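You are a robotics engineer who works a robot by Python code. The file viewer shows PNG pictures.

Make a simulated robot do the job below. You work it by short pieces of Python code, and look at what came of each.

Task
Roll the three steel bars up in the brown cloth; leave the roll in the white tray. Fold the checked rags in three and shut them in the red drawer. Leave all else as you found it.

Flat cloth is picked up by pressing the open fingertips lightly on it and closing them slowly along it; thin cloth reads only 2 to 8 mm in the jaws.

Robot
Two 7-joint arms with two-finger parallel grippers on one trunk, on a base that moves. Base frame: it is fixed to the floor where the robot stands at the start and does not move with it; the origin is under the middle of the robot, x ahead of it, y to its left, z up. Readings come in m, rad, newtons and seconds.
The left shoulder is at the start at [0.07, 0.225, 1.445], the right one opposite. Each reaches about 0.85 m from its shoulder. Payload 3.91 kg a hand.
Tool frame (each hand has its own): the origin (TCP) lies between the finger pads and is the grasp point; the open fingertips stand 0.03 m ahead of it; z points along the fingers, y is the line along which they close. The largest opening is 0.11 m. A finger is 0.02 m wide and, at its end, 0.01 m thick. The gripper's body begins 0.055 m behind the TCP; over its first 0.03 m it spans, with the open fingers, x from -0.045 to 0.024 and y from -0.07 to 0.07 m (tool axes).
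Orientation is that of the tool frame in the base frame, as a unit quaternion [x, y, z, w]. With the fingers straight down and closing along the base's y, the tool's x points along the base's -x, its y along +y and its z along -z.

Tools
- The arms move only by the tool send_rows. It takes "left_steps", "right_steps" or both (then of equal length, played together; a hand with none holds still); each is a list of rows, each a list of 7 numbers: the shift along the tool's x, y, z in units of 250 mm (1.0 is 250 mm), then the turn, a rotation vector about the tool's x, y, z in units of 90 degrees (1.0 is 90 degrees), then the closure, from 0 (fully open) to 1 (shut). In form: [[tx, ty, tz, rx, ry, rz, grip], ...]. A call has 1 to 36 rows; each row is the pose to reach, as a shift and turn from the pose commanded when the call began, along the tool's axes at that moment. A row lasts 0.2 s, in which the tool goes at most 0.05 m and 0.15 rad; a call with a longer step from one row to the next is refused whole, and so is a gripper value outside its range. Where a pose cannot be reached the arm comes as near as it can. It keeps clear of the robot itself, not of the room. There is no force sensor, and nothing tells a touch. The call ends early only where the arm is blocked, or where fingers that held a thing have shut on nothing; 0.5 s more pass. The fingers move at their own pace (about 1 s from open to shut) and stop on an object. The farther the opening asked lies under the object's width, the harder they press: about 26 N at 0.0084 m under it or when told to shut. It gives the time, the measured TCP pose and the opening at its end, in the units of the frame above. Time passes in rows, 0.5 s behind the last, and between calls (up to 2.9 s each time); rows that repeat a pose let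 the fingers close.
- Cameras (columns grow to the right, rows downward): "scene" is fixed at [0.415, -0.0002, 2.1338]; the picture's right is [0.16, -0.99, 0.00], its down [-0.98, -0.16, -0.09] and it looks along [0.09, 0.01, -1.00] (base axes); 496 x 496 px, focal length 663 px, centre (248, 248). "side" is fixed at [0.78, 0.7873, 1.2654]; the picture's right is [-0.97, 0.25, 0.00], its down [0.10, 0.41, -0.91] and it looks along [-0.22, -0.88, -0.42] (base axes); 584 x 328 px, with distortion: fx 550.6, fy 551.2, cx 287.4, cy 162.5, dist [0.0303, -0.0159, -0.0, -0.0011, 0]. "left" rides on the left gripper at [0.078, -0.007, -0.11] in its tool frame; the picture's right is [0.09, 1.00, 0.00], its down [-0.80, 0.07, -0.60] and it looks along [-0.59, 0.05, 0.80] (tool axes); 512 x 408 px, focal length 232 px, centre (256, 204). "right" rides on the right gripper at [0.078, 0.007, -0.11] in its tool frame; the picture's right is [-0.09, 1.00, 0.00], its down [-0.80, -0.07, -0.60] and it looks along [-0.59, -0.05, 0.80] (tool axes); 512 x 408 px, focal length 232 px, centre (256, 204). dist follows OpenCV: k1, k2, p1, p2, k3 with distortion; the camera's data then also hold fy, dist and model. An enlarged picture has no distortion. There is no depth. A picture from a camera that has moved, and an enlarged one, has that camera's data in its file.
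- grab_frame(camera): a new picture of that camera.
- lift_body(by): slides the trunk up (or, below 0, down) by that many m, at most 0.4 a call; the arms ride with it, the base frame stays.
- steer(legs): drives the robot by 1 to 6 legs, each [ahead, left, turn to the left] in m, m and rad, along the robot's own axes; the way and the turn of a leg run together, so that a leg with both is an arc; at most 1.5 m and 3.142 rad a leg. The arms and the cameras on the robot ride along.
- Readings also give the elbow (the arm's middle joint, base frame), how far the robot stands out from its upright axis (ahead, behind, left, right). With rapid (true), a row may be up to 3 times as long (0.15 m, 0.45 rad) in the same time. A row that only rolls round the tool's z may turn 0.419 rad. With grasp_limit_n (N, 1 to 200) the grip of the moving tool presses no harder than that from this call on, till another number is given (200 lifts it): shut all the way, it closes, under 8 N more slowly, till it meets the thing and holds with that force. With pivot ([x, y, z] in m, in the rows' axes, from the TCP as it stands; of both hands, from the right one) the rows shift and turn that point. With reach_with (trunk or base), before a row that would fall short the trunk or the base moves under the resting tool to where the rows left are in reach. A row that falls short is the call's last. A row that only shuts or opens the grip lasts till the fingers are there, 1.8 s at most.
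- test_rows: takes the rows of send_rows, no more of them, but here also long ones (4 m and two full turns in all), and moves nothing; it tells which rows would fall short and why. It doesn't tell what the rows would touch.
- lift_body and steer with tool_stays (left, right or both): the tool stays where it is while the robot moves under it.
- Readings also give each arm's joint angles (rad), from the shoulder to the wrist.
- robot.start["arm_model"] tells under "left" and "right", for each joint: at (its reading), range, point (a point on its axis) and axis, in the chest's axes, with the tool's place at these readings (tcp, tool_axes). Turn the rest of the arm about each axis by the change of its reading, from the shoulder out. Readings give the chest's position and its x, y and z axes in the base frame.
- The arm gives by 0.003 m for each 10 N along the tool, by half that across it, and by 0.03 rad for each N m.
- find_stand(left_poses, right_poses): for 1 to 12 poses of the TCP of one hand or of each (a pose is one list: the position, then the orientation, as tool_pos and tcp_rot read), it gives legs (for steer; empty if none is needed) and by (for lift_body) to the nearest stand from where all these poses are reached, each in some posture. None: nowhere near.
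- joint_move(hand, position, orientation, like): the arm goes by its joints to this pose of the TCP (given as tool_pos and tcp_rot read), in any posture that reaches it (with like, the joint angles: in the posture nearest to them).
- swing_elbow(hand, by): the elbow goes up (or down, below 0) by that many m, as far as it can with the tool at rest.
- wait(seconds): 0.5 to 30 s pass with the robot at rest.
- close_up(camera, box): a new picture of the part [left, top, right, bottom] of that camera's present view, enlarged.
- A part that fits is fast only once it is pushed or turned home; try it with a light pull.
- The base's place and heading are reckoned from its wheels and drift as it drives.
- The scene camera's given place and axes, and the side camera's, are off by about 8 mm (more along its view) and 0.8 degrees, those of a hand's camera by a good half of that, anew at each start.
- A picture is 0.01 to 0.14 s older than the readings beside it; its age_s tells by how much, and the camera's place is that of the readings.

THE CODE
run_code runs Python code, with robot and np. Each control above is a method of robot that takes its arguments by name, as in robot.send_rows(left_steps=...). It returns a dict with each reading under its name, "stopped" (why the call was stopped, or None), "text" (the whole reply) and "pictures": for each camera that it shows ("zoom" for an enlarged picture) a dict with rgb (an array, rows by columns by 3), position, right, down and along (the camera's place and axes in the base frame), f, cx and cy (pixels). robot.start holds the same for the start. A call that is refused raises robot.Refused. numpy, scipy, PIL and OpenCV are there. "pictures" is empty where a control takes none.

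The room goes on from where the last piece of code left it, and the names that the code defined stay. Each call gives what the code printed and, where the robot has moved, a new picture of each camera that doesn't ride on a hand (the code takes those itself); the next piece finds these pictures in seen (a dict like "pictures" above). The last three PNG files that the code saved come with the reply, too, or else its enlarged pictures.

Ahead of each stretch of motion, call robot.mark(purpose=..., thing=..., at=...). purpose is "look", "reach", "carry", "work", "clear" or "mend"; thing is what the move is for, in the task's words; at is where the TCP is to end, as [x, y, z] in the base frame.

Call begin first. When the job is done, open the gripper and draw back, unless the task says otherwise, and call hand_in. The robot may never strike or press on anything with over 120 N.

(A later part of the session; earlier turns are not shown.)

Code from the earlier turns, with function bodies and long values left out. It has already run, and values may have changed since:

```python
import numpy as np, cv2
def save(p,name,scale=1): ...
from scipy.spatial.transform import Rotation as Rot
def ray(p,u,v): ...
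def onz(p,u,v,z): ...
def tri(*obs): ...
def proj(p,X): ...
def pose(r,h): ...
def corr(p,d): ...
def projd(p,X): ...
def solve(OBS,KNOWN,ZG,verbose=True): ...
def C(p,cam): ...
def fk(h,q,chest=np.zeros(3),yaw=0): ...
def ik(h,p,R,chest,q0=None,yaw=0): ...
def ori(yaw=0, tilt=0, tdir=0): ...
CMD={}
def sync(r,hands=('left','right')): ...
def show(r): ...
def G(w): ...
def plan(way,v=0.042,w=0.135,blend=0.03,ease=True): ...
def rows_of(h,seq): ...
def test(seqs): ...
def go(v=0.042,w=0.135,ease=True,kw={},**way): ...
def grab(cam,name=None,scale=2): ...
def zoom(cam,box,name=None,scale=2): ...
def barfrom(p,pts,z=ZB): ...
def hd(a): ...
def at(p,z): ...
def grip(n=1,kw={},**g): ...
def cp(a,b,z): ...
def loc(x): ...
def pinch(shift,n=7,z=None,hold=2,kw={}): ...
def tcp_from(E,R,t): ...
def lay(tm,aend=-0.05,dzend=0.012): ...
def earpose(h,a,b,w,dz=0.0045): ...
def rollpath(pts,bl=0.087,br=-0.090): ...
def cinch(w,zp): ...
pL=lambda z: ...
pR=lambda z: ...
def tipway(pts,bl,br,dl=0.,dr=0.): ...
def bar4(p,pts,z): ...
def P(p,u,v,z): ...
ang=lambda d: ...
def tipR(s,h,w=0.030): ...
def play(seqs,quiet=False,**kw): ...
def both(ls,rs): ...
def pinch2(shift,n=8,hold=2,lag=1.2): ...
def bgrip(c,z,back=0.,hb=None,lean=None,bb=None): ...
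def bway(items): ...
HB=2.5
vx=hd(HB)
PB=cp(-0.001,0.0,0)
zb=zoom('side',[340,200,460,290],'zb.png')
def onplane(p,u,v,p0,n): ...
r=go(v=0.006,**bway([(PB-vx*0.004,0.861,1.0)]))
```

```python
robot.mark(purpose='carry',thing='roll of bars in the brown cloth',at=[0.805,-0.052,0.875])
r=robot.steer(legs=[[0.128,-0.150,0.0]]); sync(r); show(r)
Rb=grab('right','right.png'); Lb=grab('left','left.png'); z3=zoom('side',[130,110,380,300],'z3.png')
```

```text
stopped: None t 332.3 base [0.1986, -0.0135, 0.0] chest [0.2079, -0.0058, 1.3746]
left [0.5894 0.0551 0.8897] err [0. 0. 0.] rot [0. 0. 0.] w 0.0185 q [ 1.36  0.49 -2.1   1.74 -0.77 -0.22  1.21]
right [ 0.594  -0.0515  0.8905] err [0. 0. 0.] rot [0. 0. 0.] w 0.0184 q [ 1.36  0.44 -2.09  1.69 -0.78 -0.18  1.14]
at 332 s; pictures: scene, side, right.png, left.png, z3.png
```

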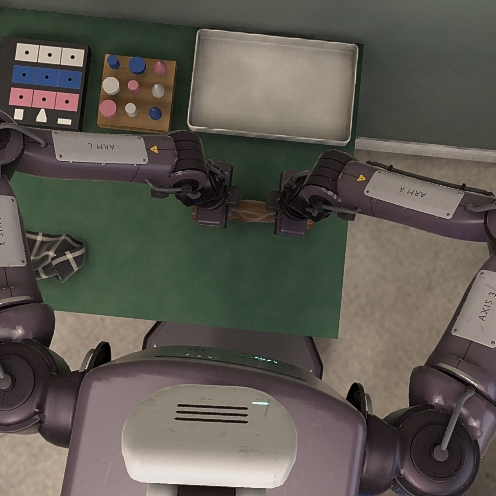

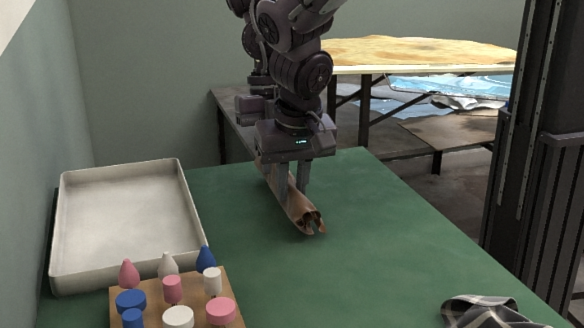

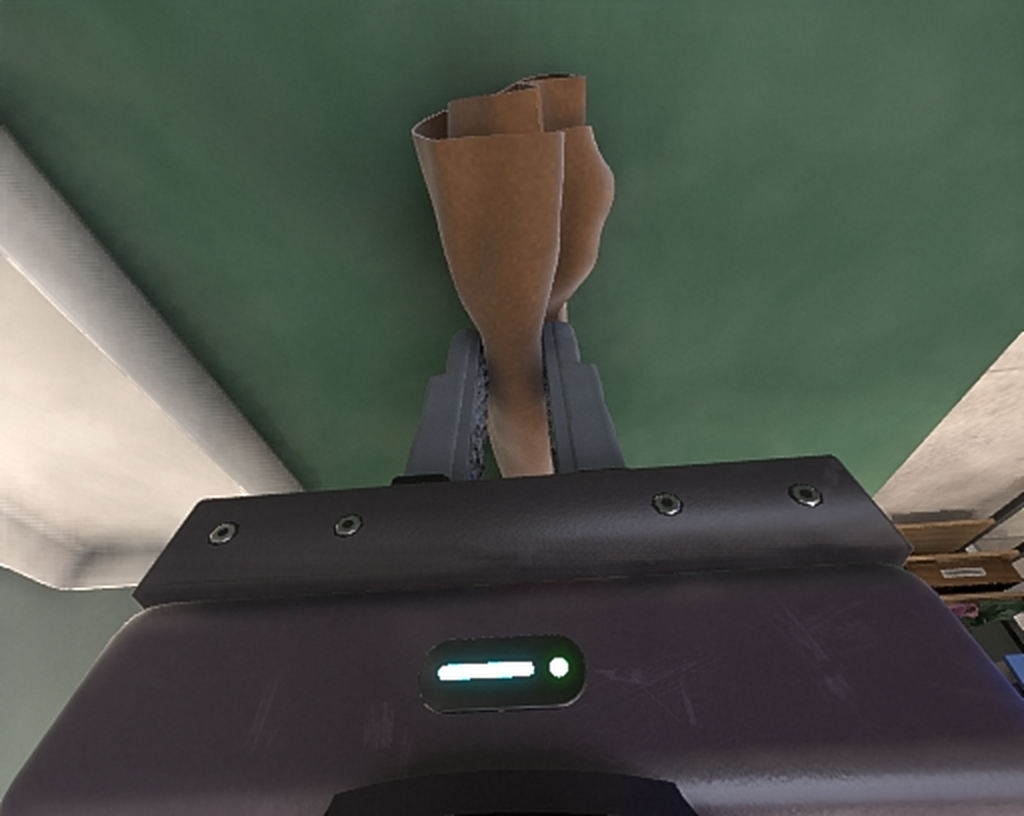

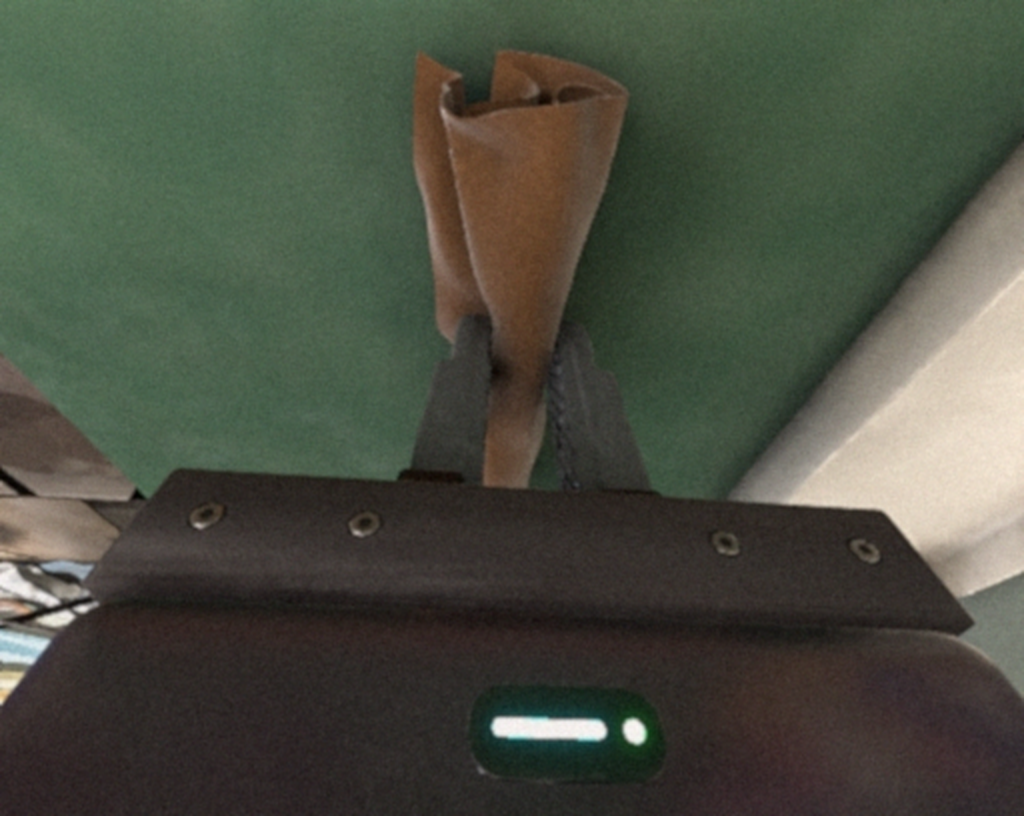

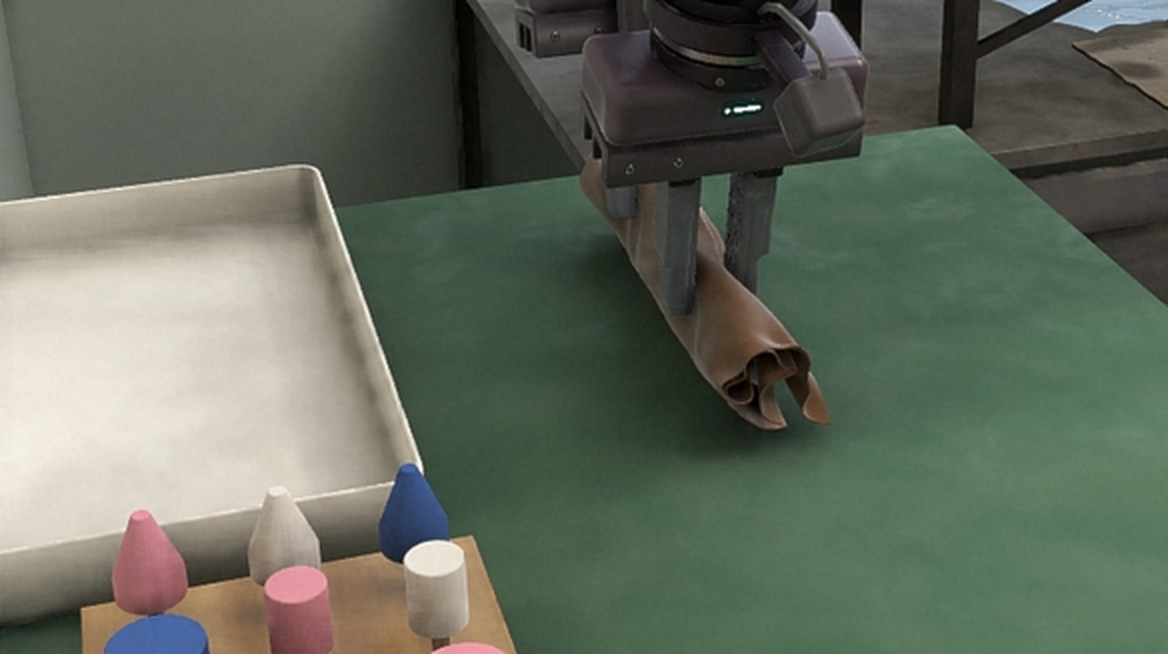

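```python
sc=grab('scene')
print('roll ends',onz(sc,192,213,0.85).round(3),onz(sc,313,222,0.85).round(3))
print('rim R',[P(Rb,u,v,0.852).round(4) for u,v in [(5,253),(120,380),(215,480)]],'rim L',[P(Lb,u,v,0.852).round(4) for u,v in [(1020,275),(900,385),(790,495)]])
def rigid(items):
    """items: (tip-midpoint, rotation applied to the present poses, grip)"""
    tips={h:CMD[h][0]+CMD[h][1].apply([0,0,0.03]) for h in ('left','right')}; M=(tips['left']+tips['right'])/2
    way={'left':[],'right':[]}
    for c,Q,g in items:
        for h in way: way[h].append((np.array(c)+Q.apply(CMD[h][0]-M),Q*CMD[h][1],g))
    return way
def tipmid(): return sum(CMD[h][0]+CMD[h][1].apply([0,0,0.03]) for h in ('left','right'))/2
print(tipmid())
Q=lambda back,yaw=0: Rot.from_rotvec(hd(HB+yaw+90)*np.radians(-back))*Rot.from_euler('z',yaw,degrees=True)
way=rigid([([0.64,0.003,0.885],Q(2),1),([0.69,0.004,0.902],Q(5,0.5),1),([0.78,0.004,0.902],Q(11,1),1),([0.828,0.004,0.893],Q(14,1),1),([0.833,0.004,0.872],Q(14,1),1)])
sq=plan(way,v=[0.02,0.024,0.026,0.02,0.012],w=0.05); t=test(sq)
if 'every row' in t['text']:
    r=play(sq)
    Rb=grab('right','right.png'); Lb=grab('left','left.png'); z3=zoom('side',[30,130,260,310],'z3.png')
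```

```text
roll ends [0.562 0.116 0.85 ] [ 0.582 -0.117  0.85 ]
rim R [array([ 0.7441, -0.0859,  0.852 ]), array([ 0.7463, -0.0321,  0.852 ]), array([0.7469, 0.0387, 0.852 ])] rim L [array([0.7337, 0.0903, 0.852 ]), array([0.7337, 0.0429, 0.852 ]), array([ 0.7384, -0.036 ,  0.852 ])]
[0.5918 0.0019 0.8608]
15 rows: every row is in reach
stopped: None t 336.2 base [0.1986, -0.0136, 0.0] chest [0.2105, -0.0065, 1.3752]
left [0.8231 0.056  0.9003] err [ 0.0004 -0.0008  0.0002] rot [0.2 0.1 0. ] w 0.0185 q [ 1.37  0.2  -2.08  0.98 -0.68  0.04  0.93]
right [ 0.8301 -0.0505  0.901 ] err [ 0.0012 -0.0007  0.0002] rot [-0.1  0.2  0.1] w 0.0184 q [ 1.35  0.13 -2.07  0.87 -0.69  0.13  0.79]
at 336 s; pictures: scene, side, right.png, left.png, z3.png
```

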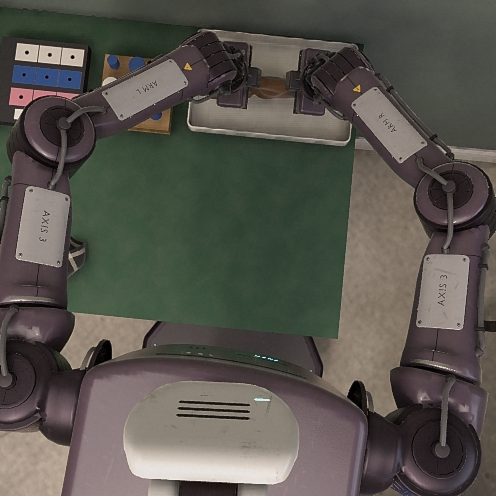

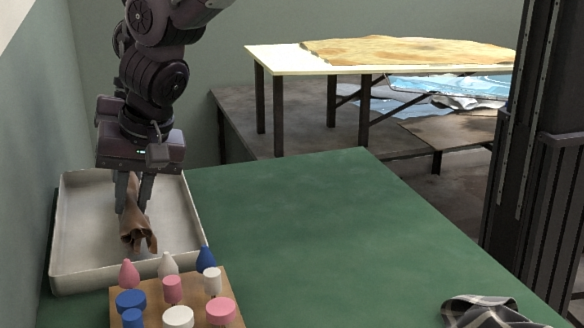

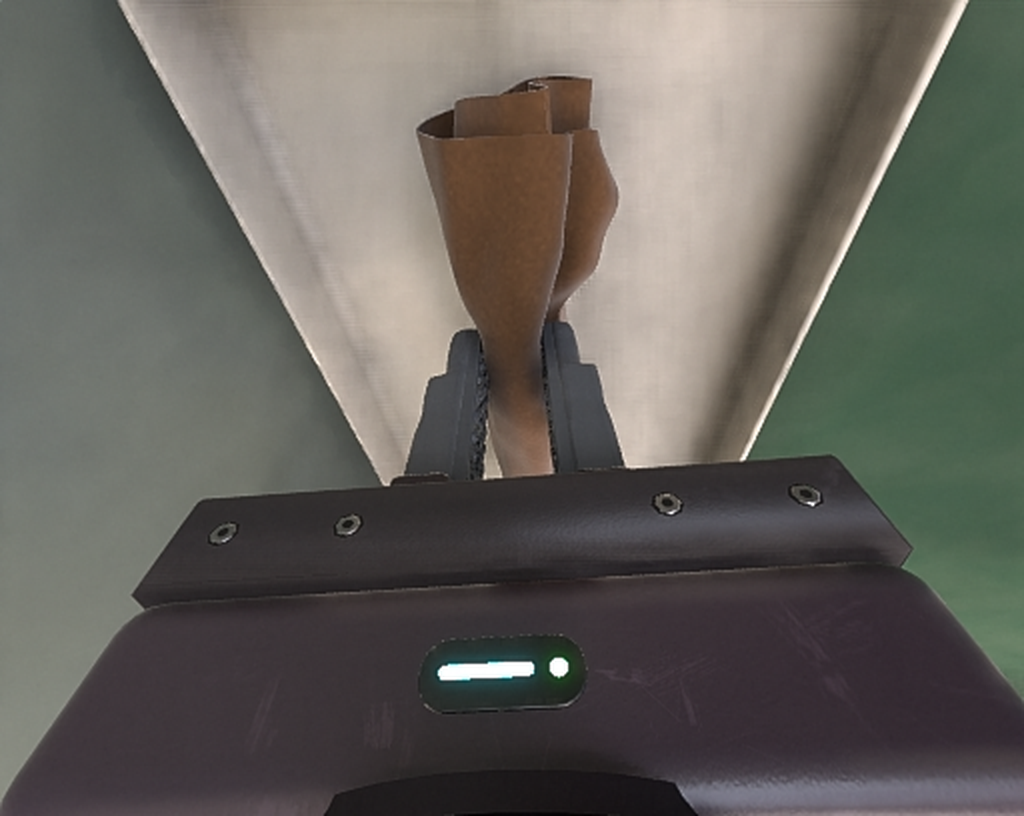

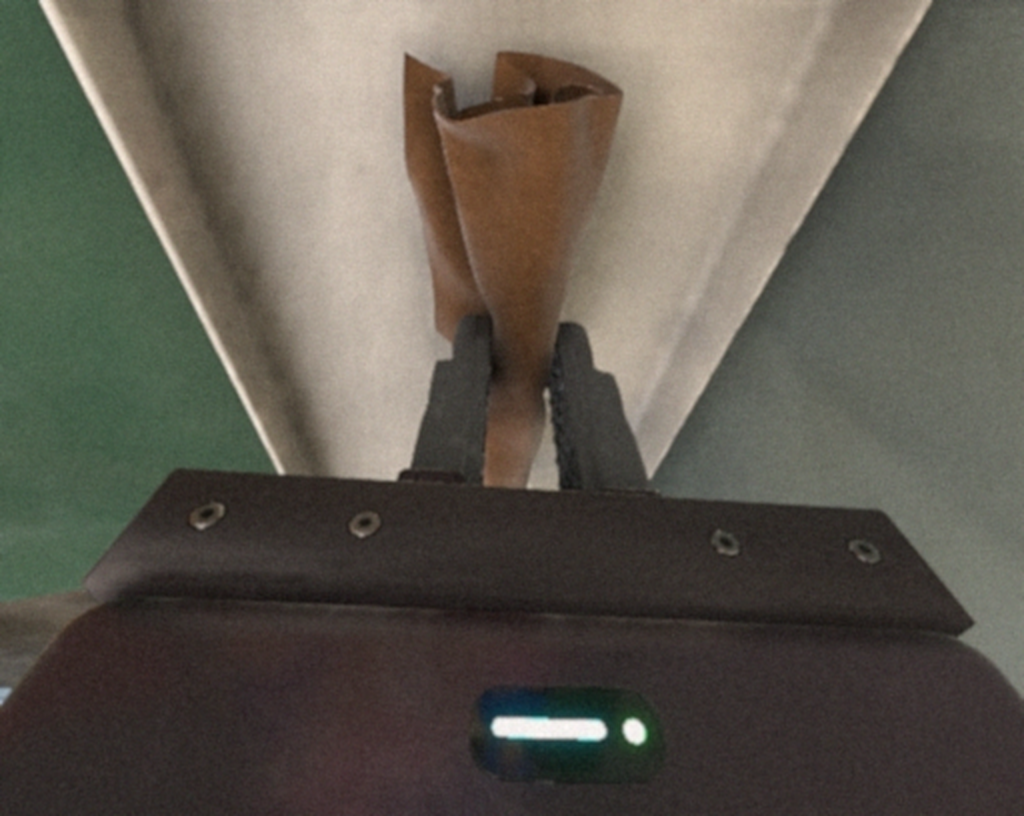

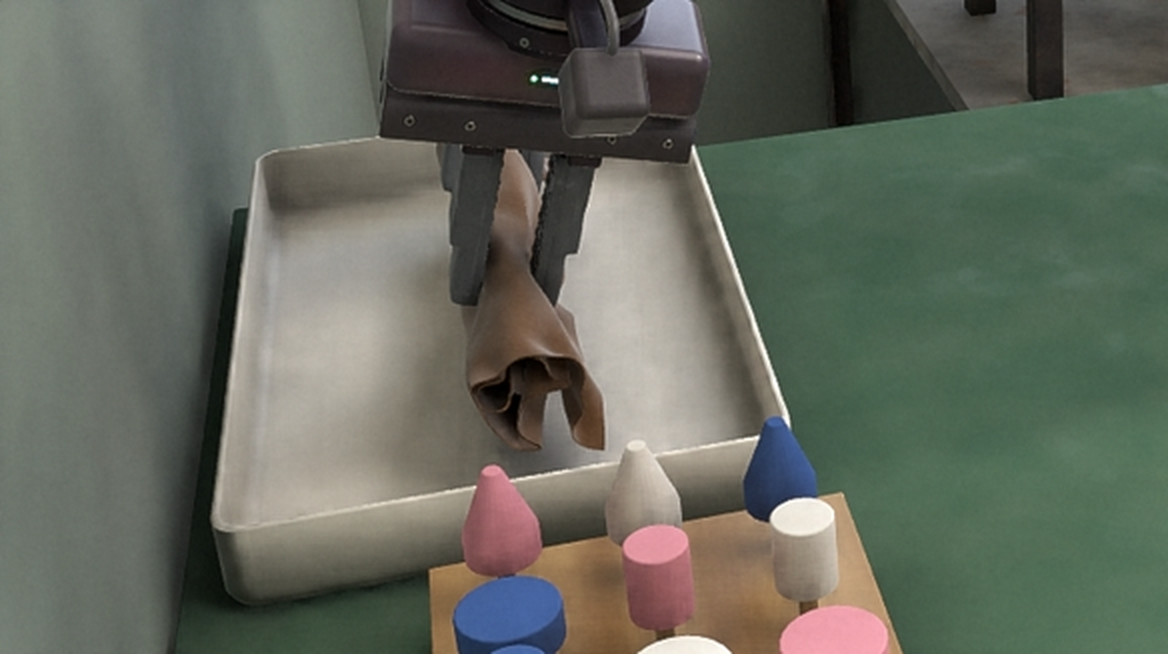

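```python
Q=lambda back,yaw=0: Rot.from_rotvec(hd(3.5+90)*np.radians(-back))
way=rigid([([0.833,0.003,0.858],Q(1),1),([0.826,0.002,0.847],Q(3),1),([0.820,0.002,0.840],Q(7),1)])
sq=plan(way,v=[0.01,0.007,0.005],w=0.05); t=test(sq)
if 'every row' in t['text']:
    robot.mark(purpose='carry',thing='roll of bars in the brown cloth',at=sq['right'][-1][0].tolist())
    r=play(sq)
    Rb=grab('right','right.png'); Lb=grab('left','left.png'); z3=zoom('side',[70,160,220,280],'z3.png')
```

```text
8 rows: every row is in reach
stopped: None t 338.2 base [0.1987, -0.0136, 0.0] chest [0.206, -0.0067, 1.3749]
left [0.8089 0.0533 0.876 ] err [ 0.0026 -0.0013  0.009 ] rot [-0.1 -0.6  0.1] w 0.0185 q [ 1.31  0.24 -2.1   1.08 -0.54 -0.16  0.92]
right [ 0.8151 -0.0518  0.8763] err [0.0026 0.0002 0.0086] rot [-0.  -0.7 -0.3] w 0.0185 q [ 1.31  0.2  -2.12  1.01 -0.52 -0.07  0.81]
at 338 s; pictures: scene, side, right.png, left.png, z3.png
```

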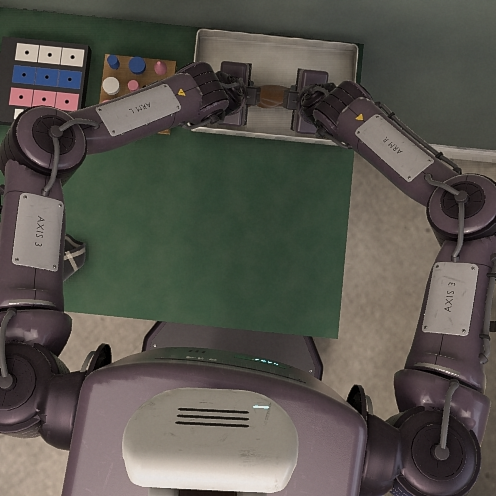

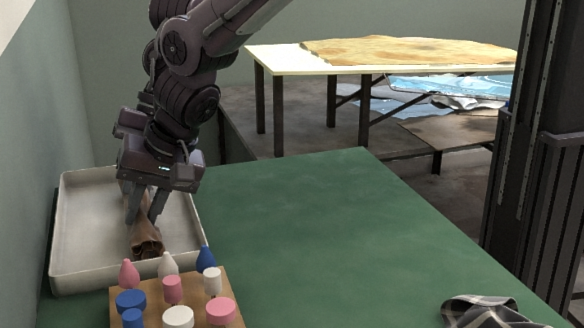

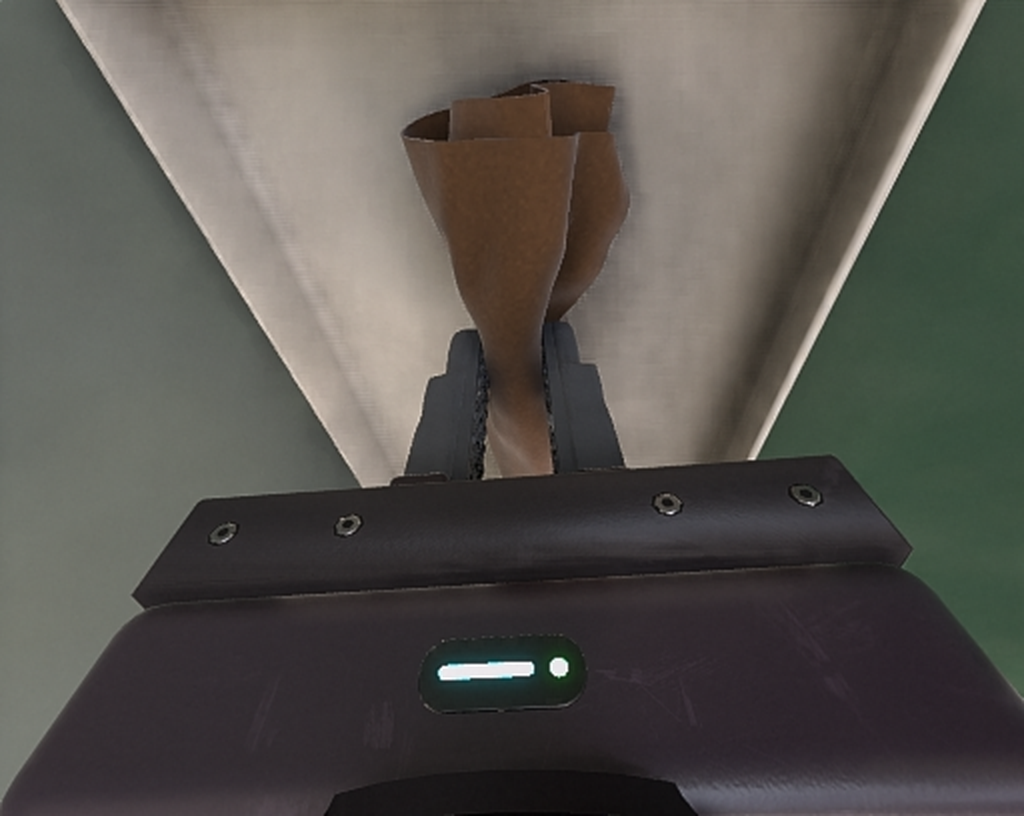

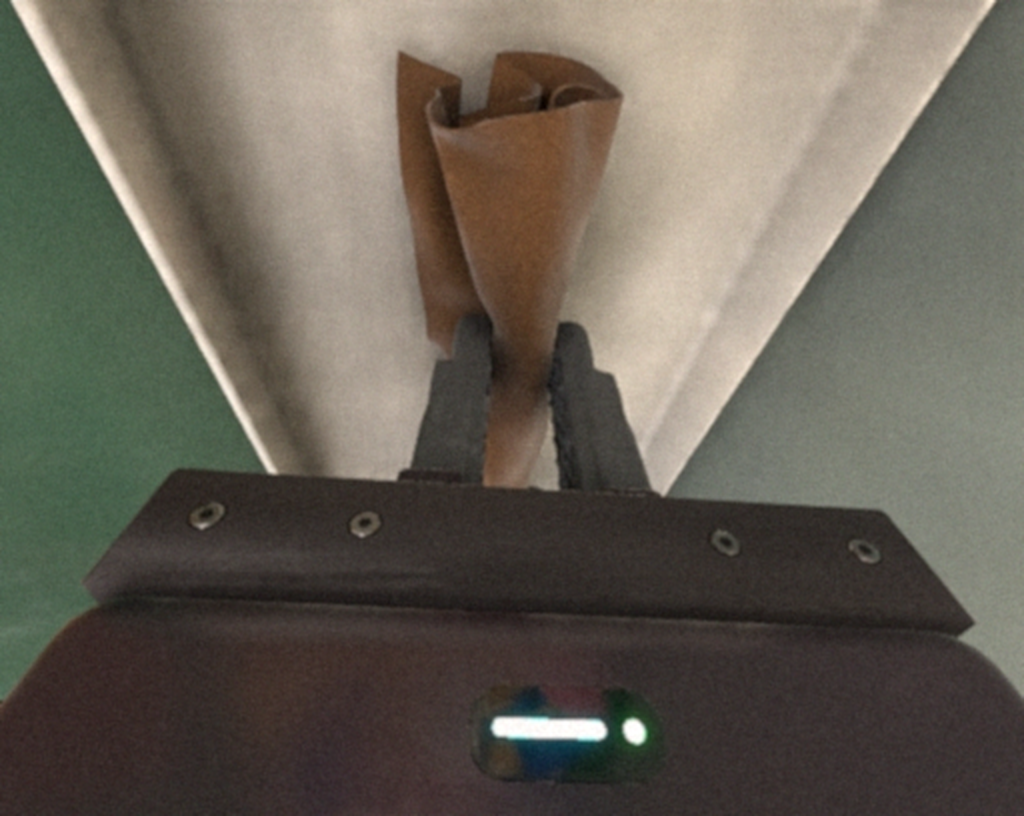

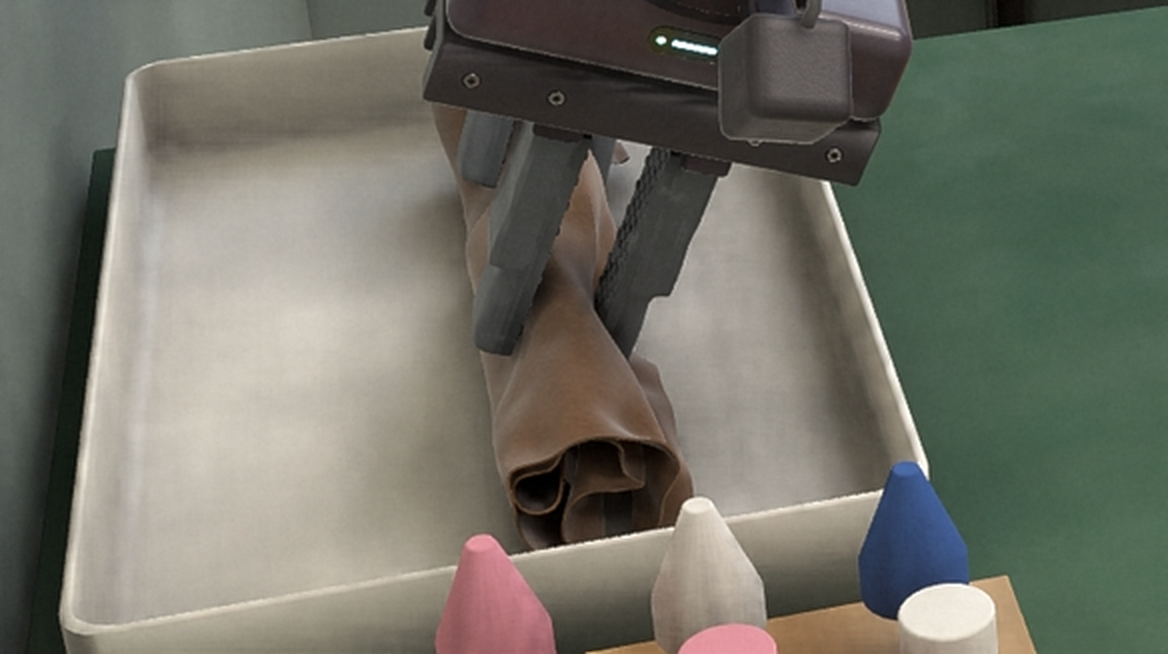

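```python
robot.mark(purpose='clear',thing='roll of bars in the brown cloth',at=(CMD['right'][0]+[-0.015,0,0.05]).tolist())
d=np.array([0.002,0,0.0075])
r=play({h:[(CMD[h][0]+d,CMD[h][1],1.0),(CMD[h][0]+d,CMD[h][1],G(0.040))] for h in ('left','right')},quiet=True)
r=go(v=0.018,**{h:[(CMD[h][0]+[-0.010,0,0.036],None,None)] for h in ('left','right')})
Rb=grab('right','right.png'); Lb=grab('left','left.png'); z3=zoom('side',[70,160,220,280],'z3.png')
```

```text
stopped: None t 341.3 base [0.1986, -0.0136, 0.0] chest [0.2092, -0.0065, 1.3748]
left [0.7982 0.0535 0.9113] err [-0.0001 -0.0011  0.0008] rot [-0.1 -0.  -0. ] w 0.0405 q [ 1.4   0.32 -2.09  1.25 -0.6  -0.19  0.98]
right [ 0.8051 -0.0518  0.9111] err [ 0.0006  0.0002 -0.0001] rot [-0.1  0.1  0. ] w 0.0394 q [ 1.39  0.28 -2.08  1.18 -0.59 -0.11  0.84]
at 341 s; pictures: scene, side, right.png, left.png, z3.png
```

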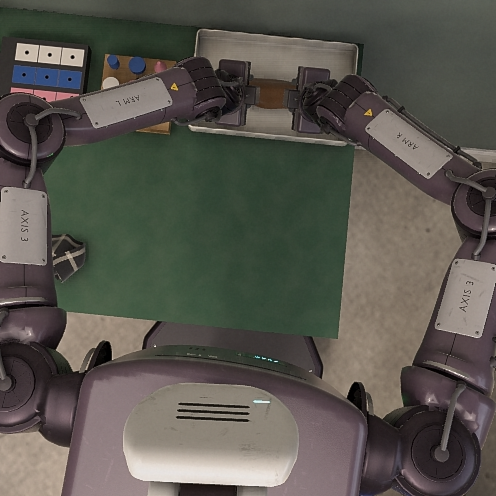

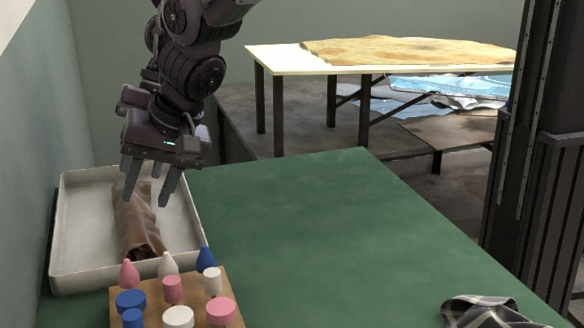

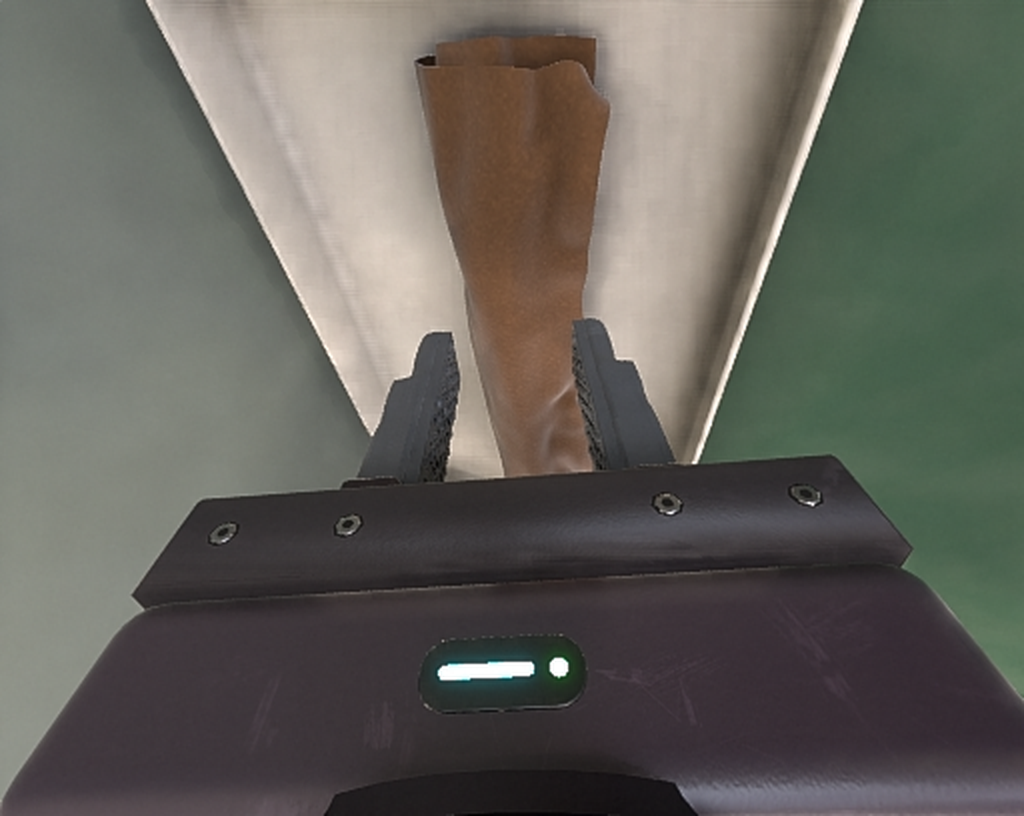

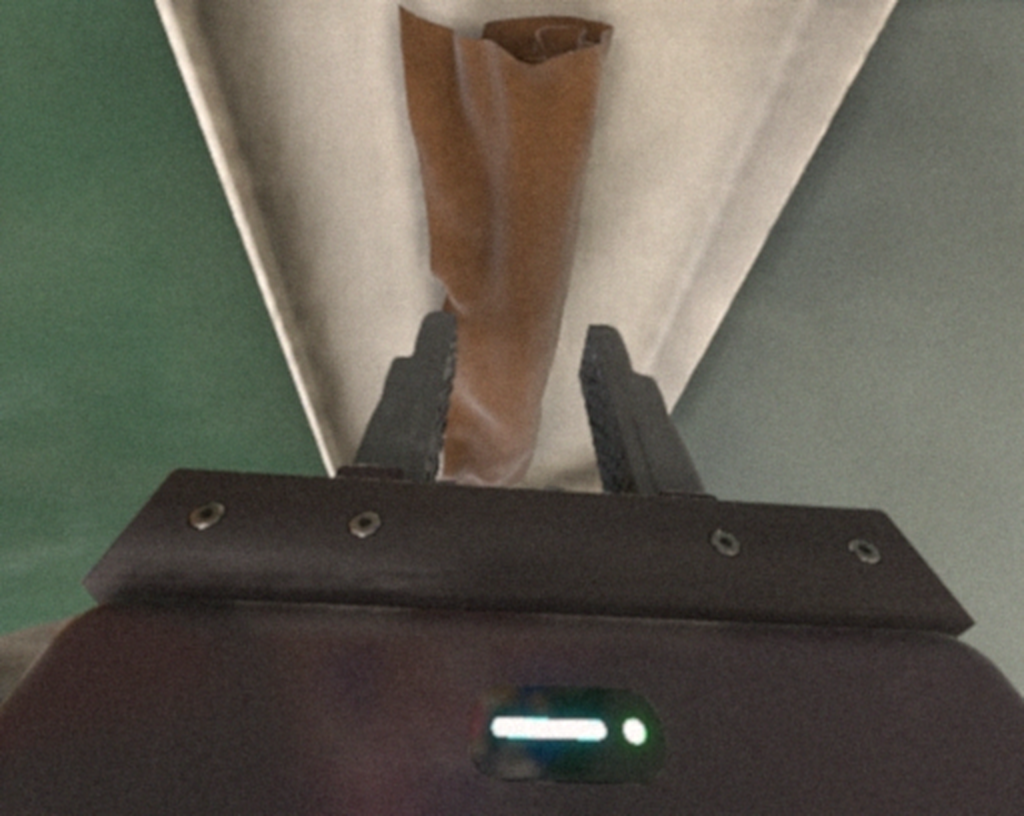

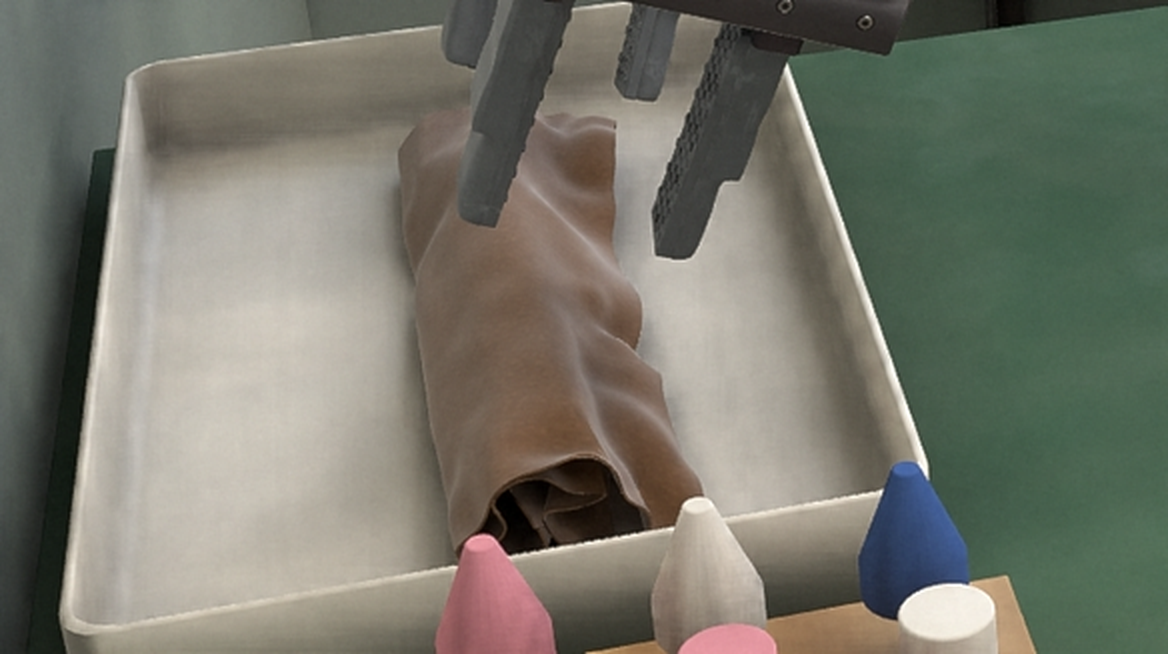

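```python
pl=np.array([0.56,0.17,1.06]); pr=np.array([0.53,-0.06,1.10])
way={'left':[(np.array([0.76,0.07,0.96]),None,None),(pl,ori(-60),None)],'right':[(np.array([0.76,-0.06,0.96]),None,None),(pr,ori(90,32,-90),None)]}
sq=plan(way,v=0.04); t=test(sq)
if 'every row' in t['text']:
    robot.mark(purpose='clear',thing='roll of bars in the brown cloth',at=pr.tolist())
    r=play(sq)
    Rb=grab('right','right.png'); zt_=zoom('scene',[180,20,370,160],'zc.png'); z3=zoom('side',[70,160,220,280],'z3.png')
```

```text
11 rows: every row is in reach
stopped: None t 344.5 base [0.1986, -0.0136, 0.0] chest [0.2067, -0.0066, 1.3757]
left [0.5605 0.1694 1.0604] err [ 0.0005 -0.0006  0.0004] rot [-0.3  0.  -0.4] w 0.0405 q [ 1.77  0.86 -1.99  2.22 -1.27 -0.06  1.85]
right [ 0.5294 -0.0609  1.1004] err [-0.0006 -0.0009  0.0004] rot [-0.1 -0.2 -0.1] w 0.0394 q [ 1.68  0.98 -1.9   2.37 -0.81 -0.01  1.32]
at 345 s; pictures: scene, side, right.png, zc.png, z3.png
```

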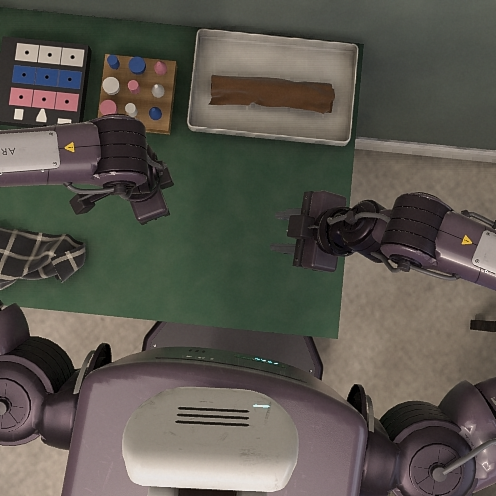

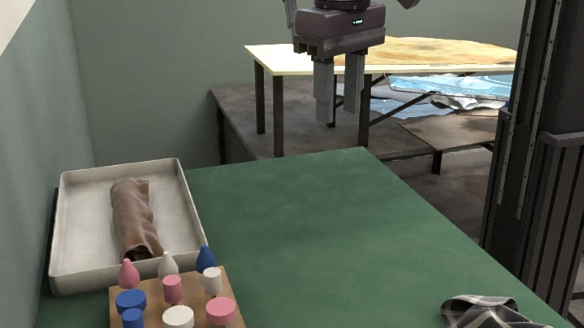

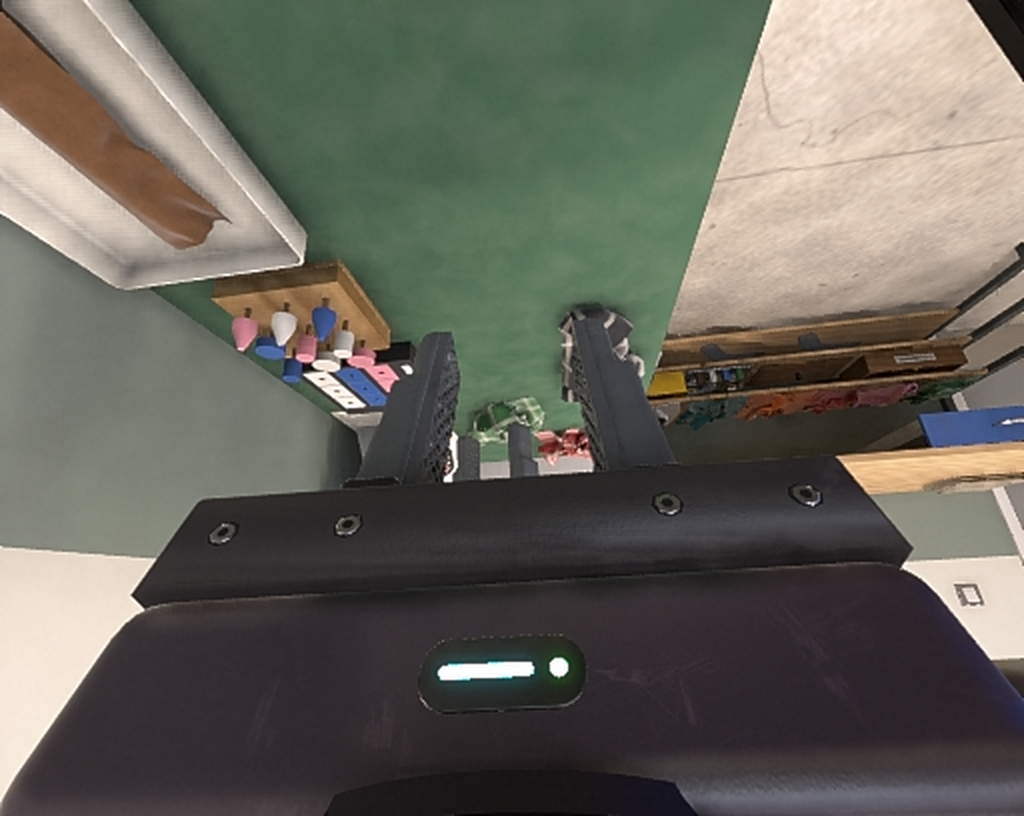

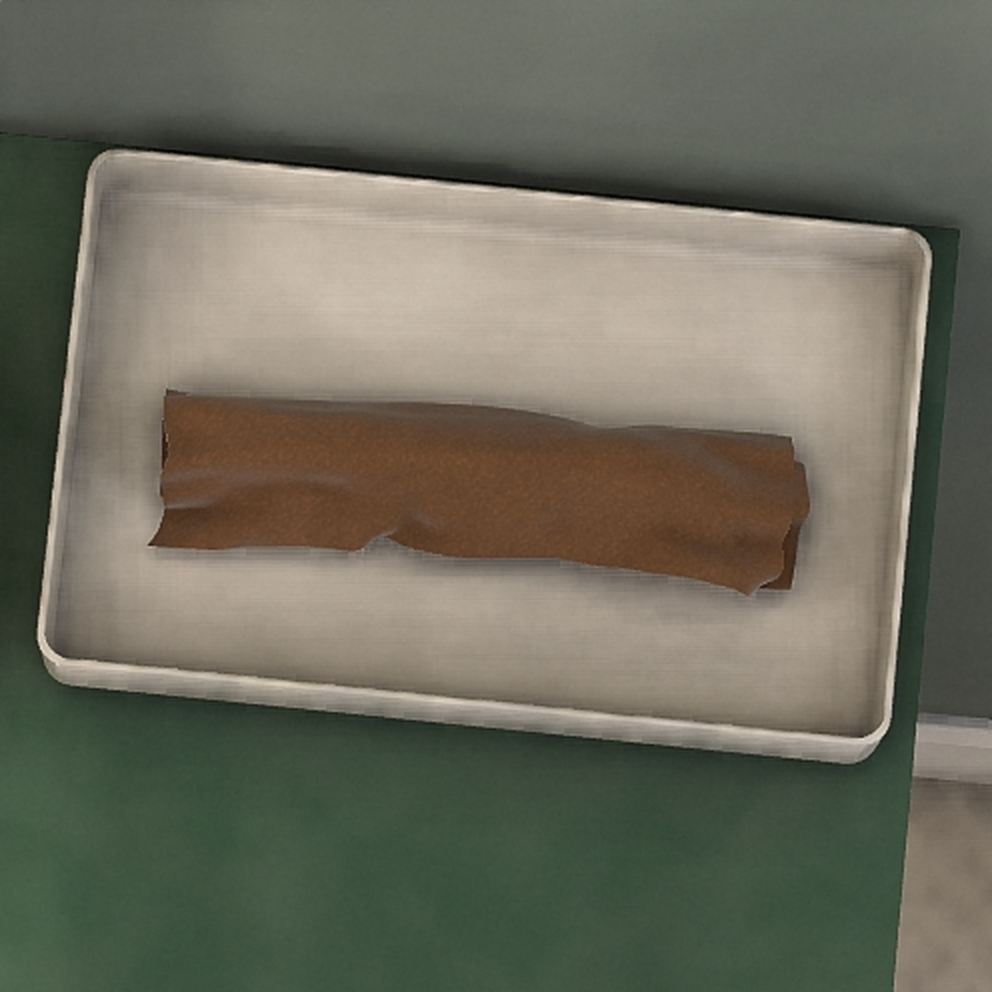

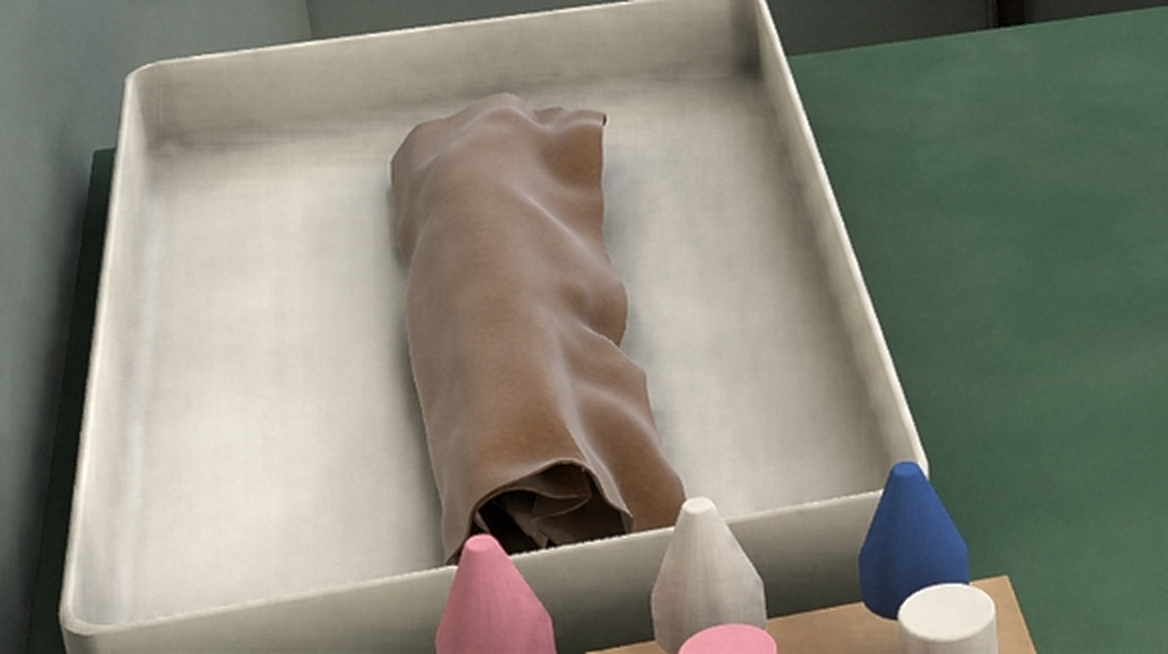

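```python
z1=zoom('right',[215,170,335,250],'z1.png'); z2=zoom('right',[300,140,512,260],'z2.png')
for n,(u,v) in dict(red=(565,445),green=(507,420),black=(595,330),e1=(655,375),e2=(700,235)).items(): print(n,P(Rb,u,v,0.83).round(3))
```

```text
red [0.467 0.888 0.83 ]
green [0.588 0.687 0.83 ]
black [0.44  0.364 0.83 ]
e1 [0.328 0.525 0.83 ]
e2 [0.35  0.196 0.83 ]
at 345 s; pictures: z1.png, z2.png
```

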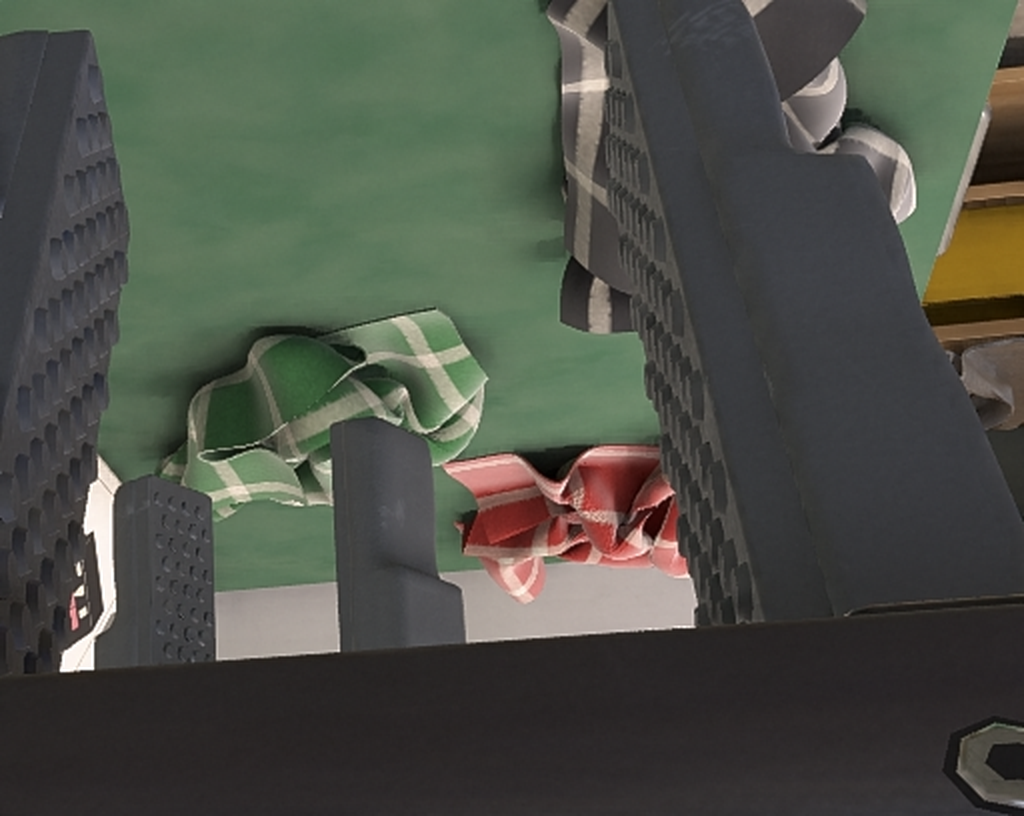

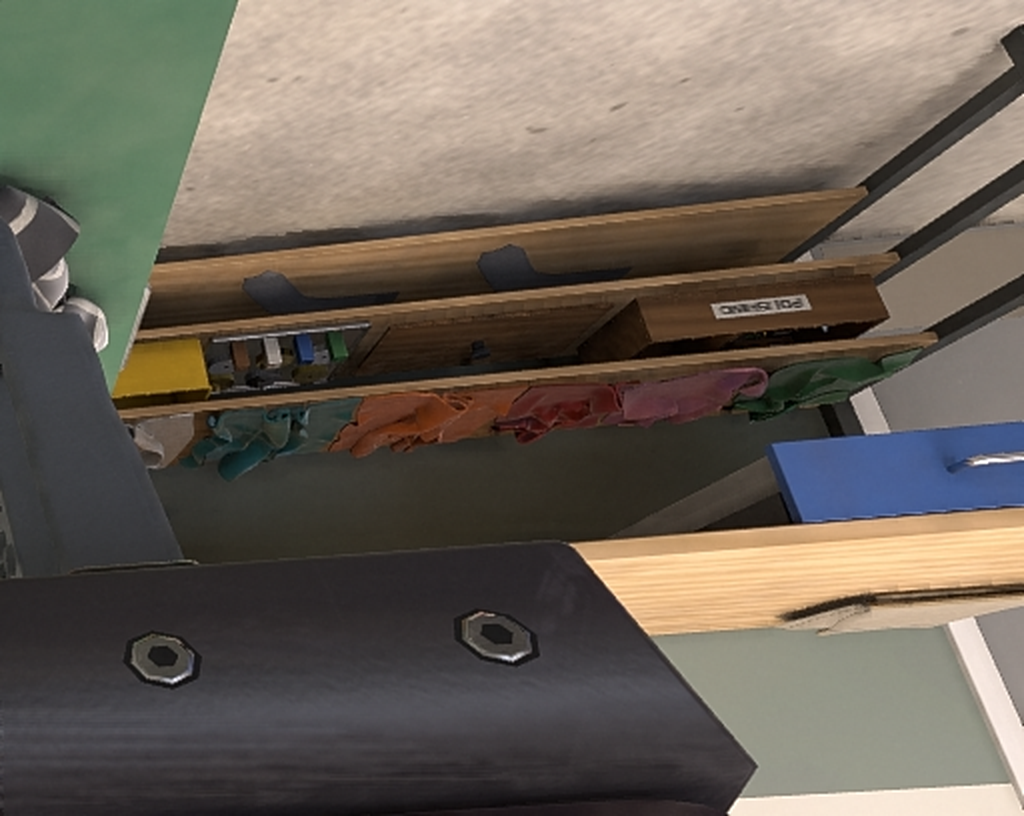

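```python
robot.mark(purpose='reach',thing='checked rags',at=[0.43,0.40,1.06])
r=robot.steer(legs=[[-0.14,0.23,0.0]]); sync(r); show(r)
Rb=grab('right','right.png'); Lb=grab('left','left.png')
```

```text
stopped: None t 347.0 base [0.0578, 0.2273, 0.002] chest [0.0629, 0.228, 1.3757]
left [0.417  0.4037 1.0599] err [0. 0. 0.] rot [0. 0. 0.] w 0.0405 q [ 1.77  0.85 -1.99  2.22 -1.28 -0.06  1.86]
right [0.386  0.1732 1.1005] err [0. 0. 0.] rot [0. 0. 0.] w 0.0394 q [ 1.68  0.98 -1.9   2.37 -0.81 -0.01  1.32]
at 347 s; pictures: scene, side, right.png, left.png
```

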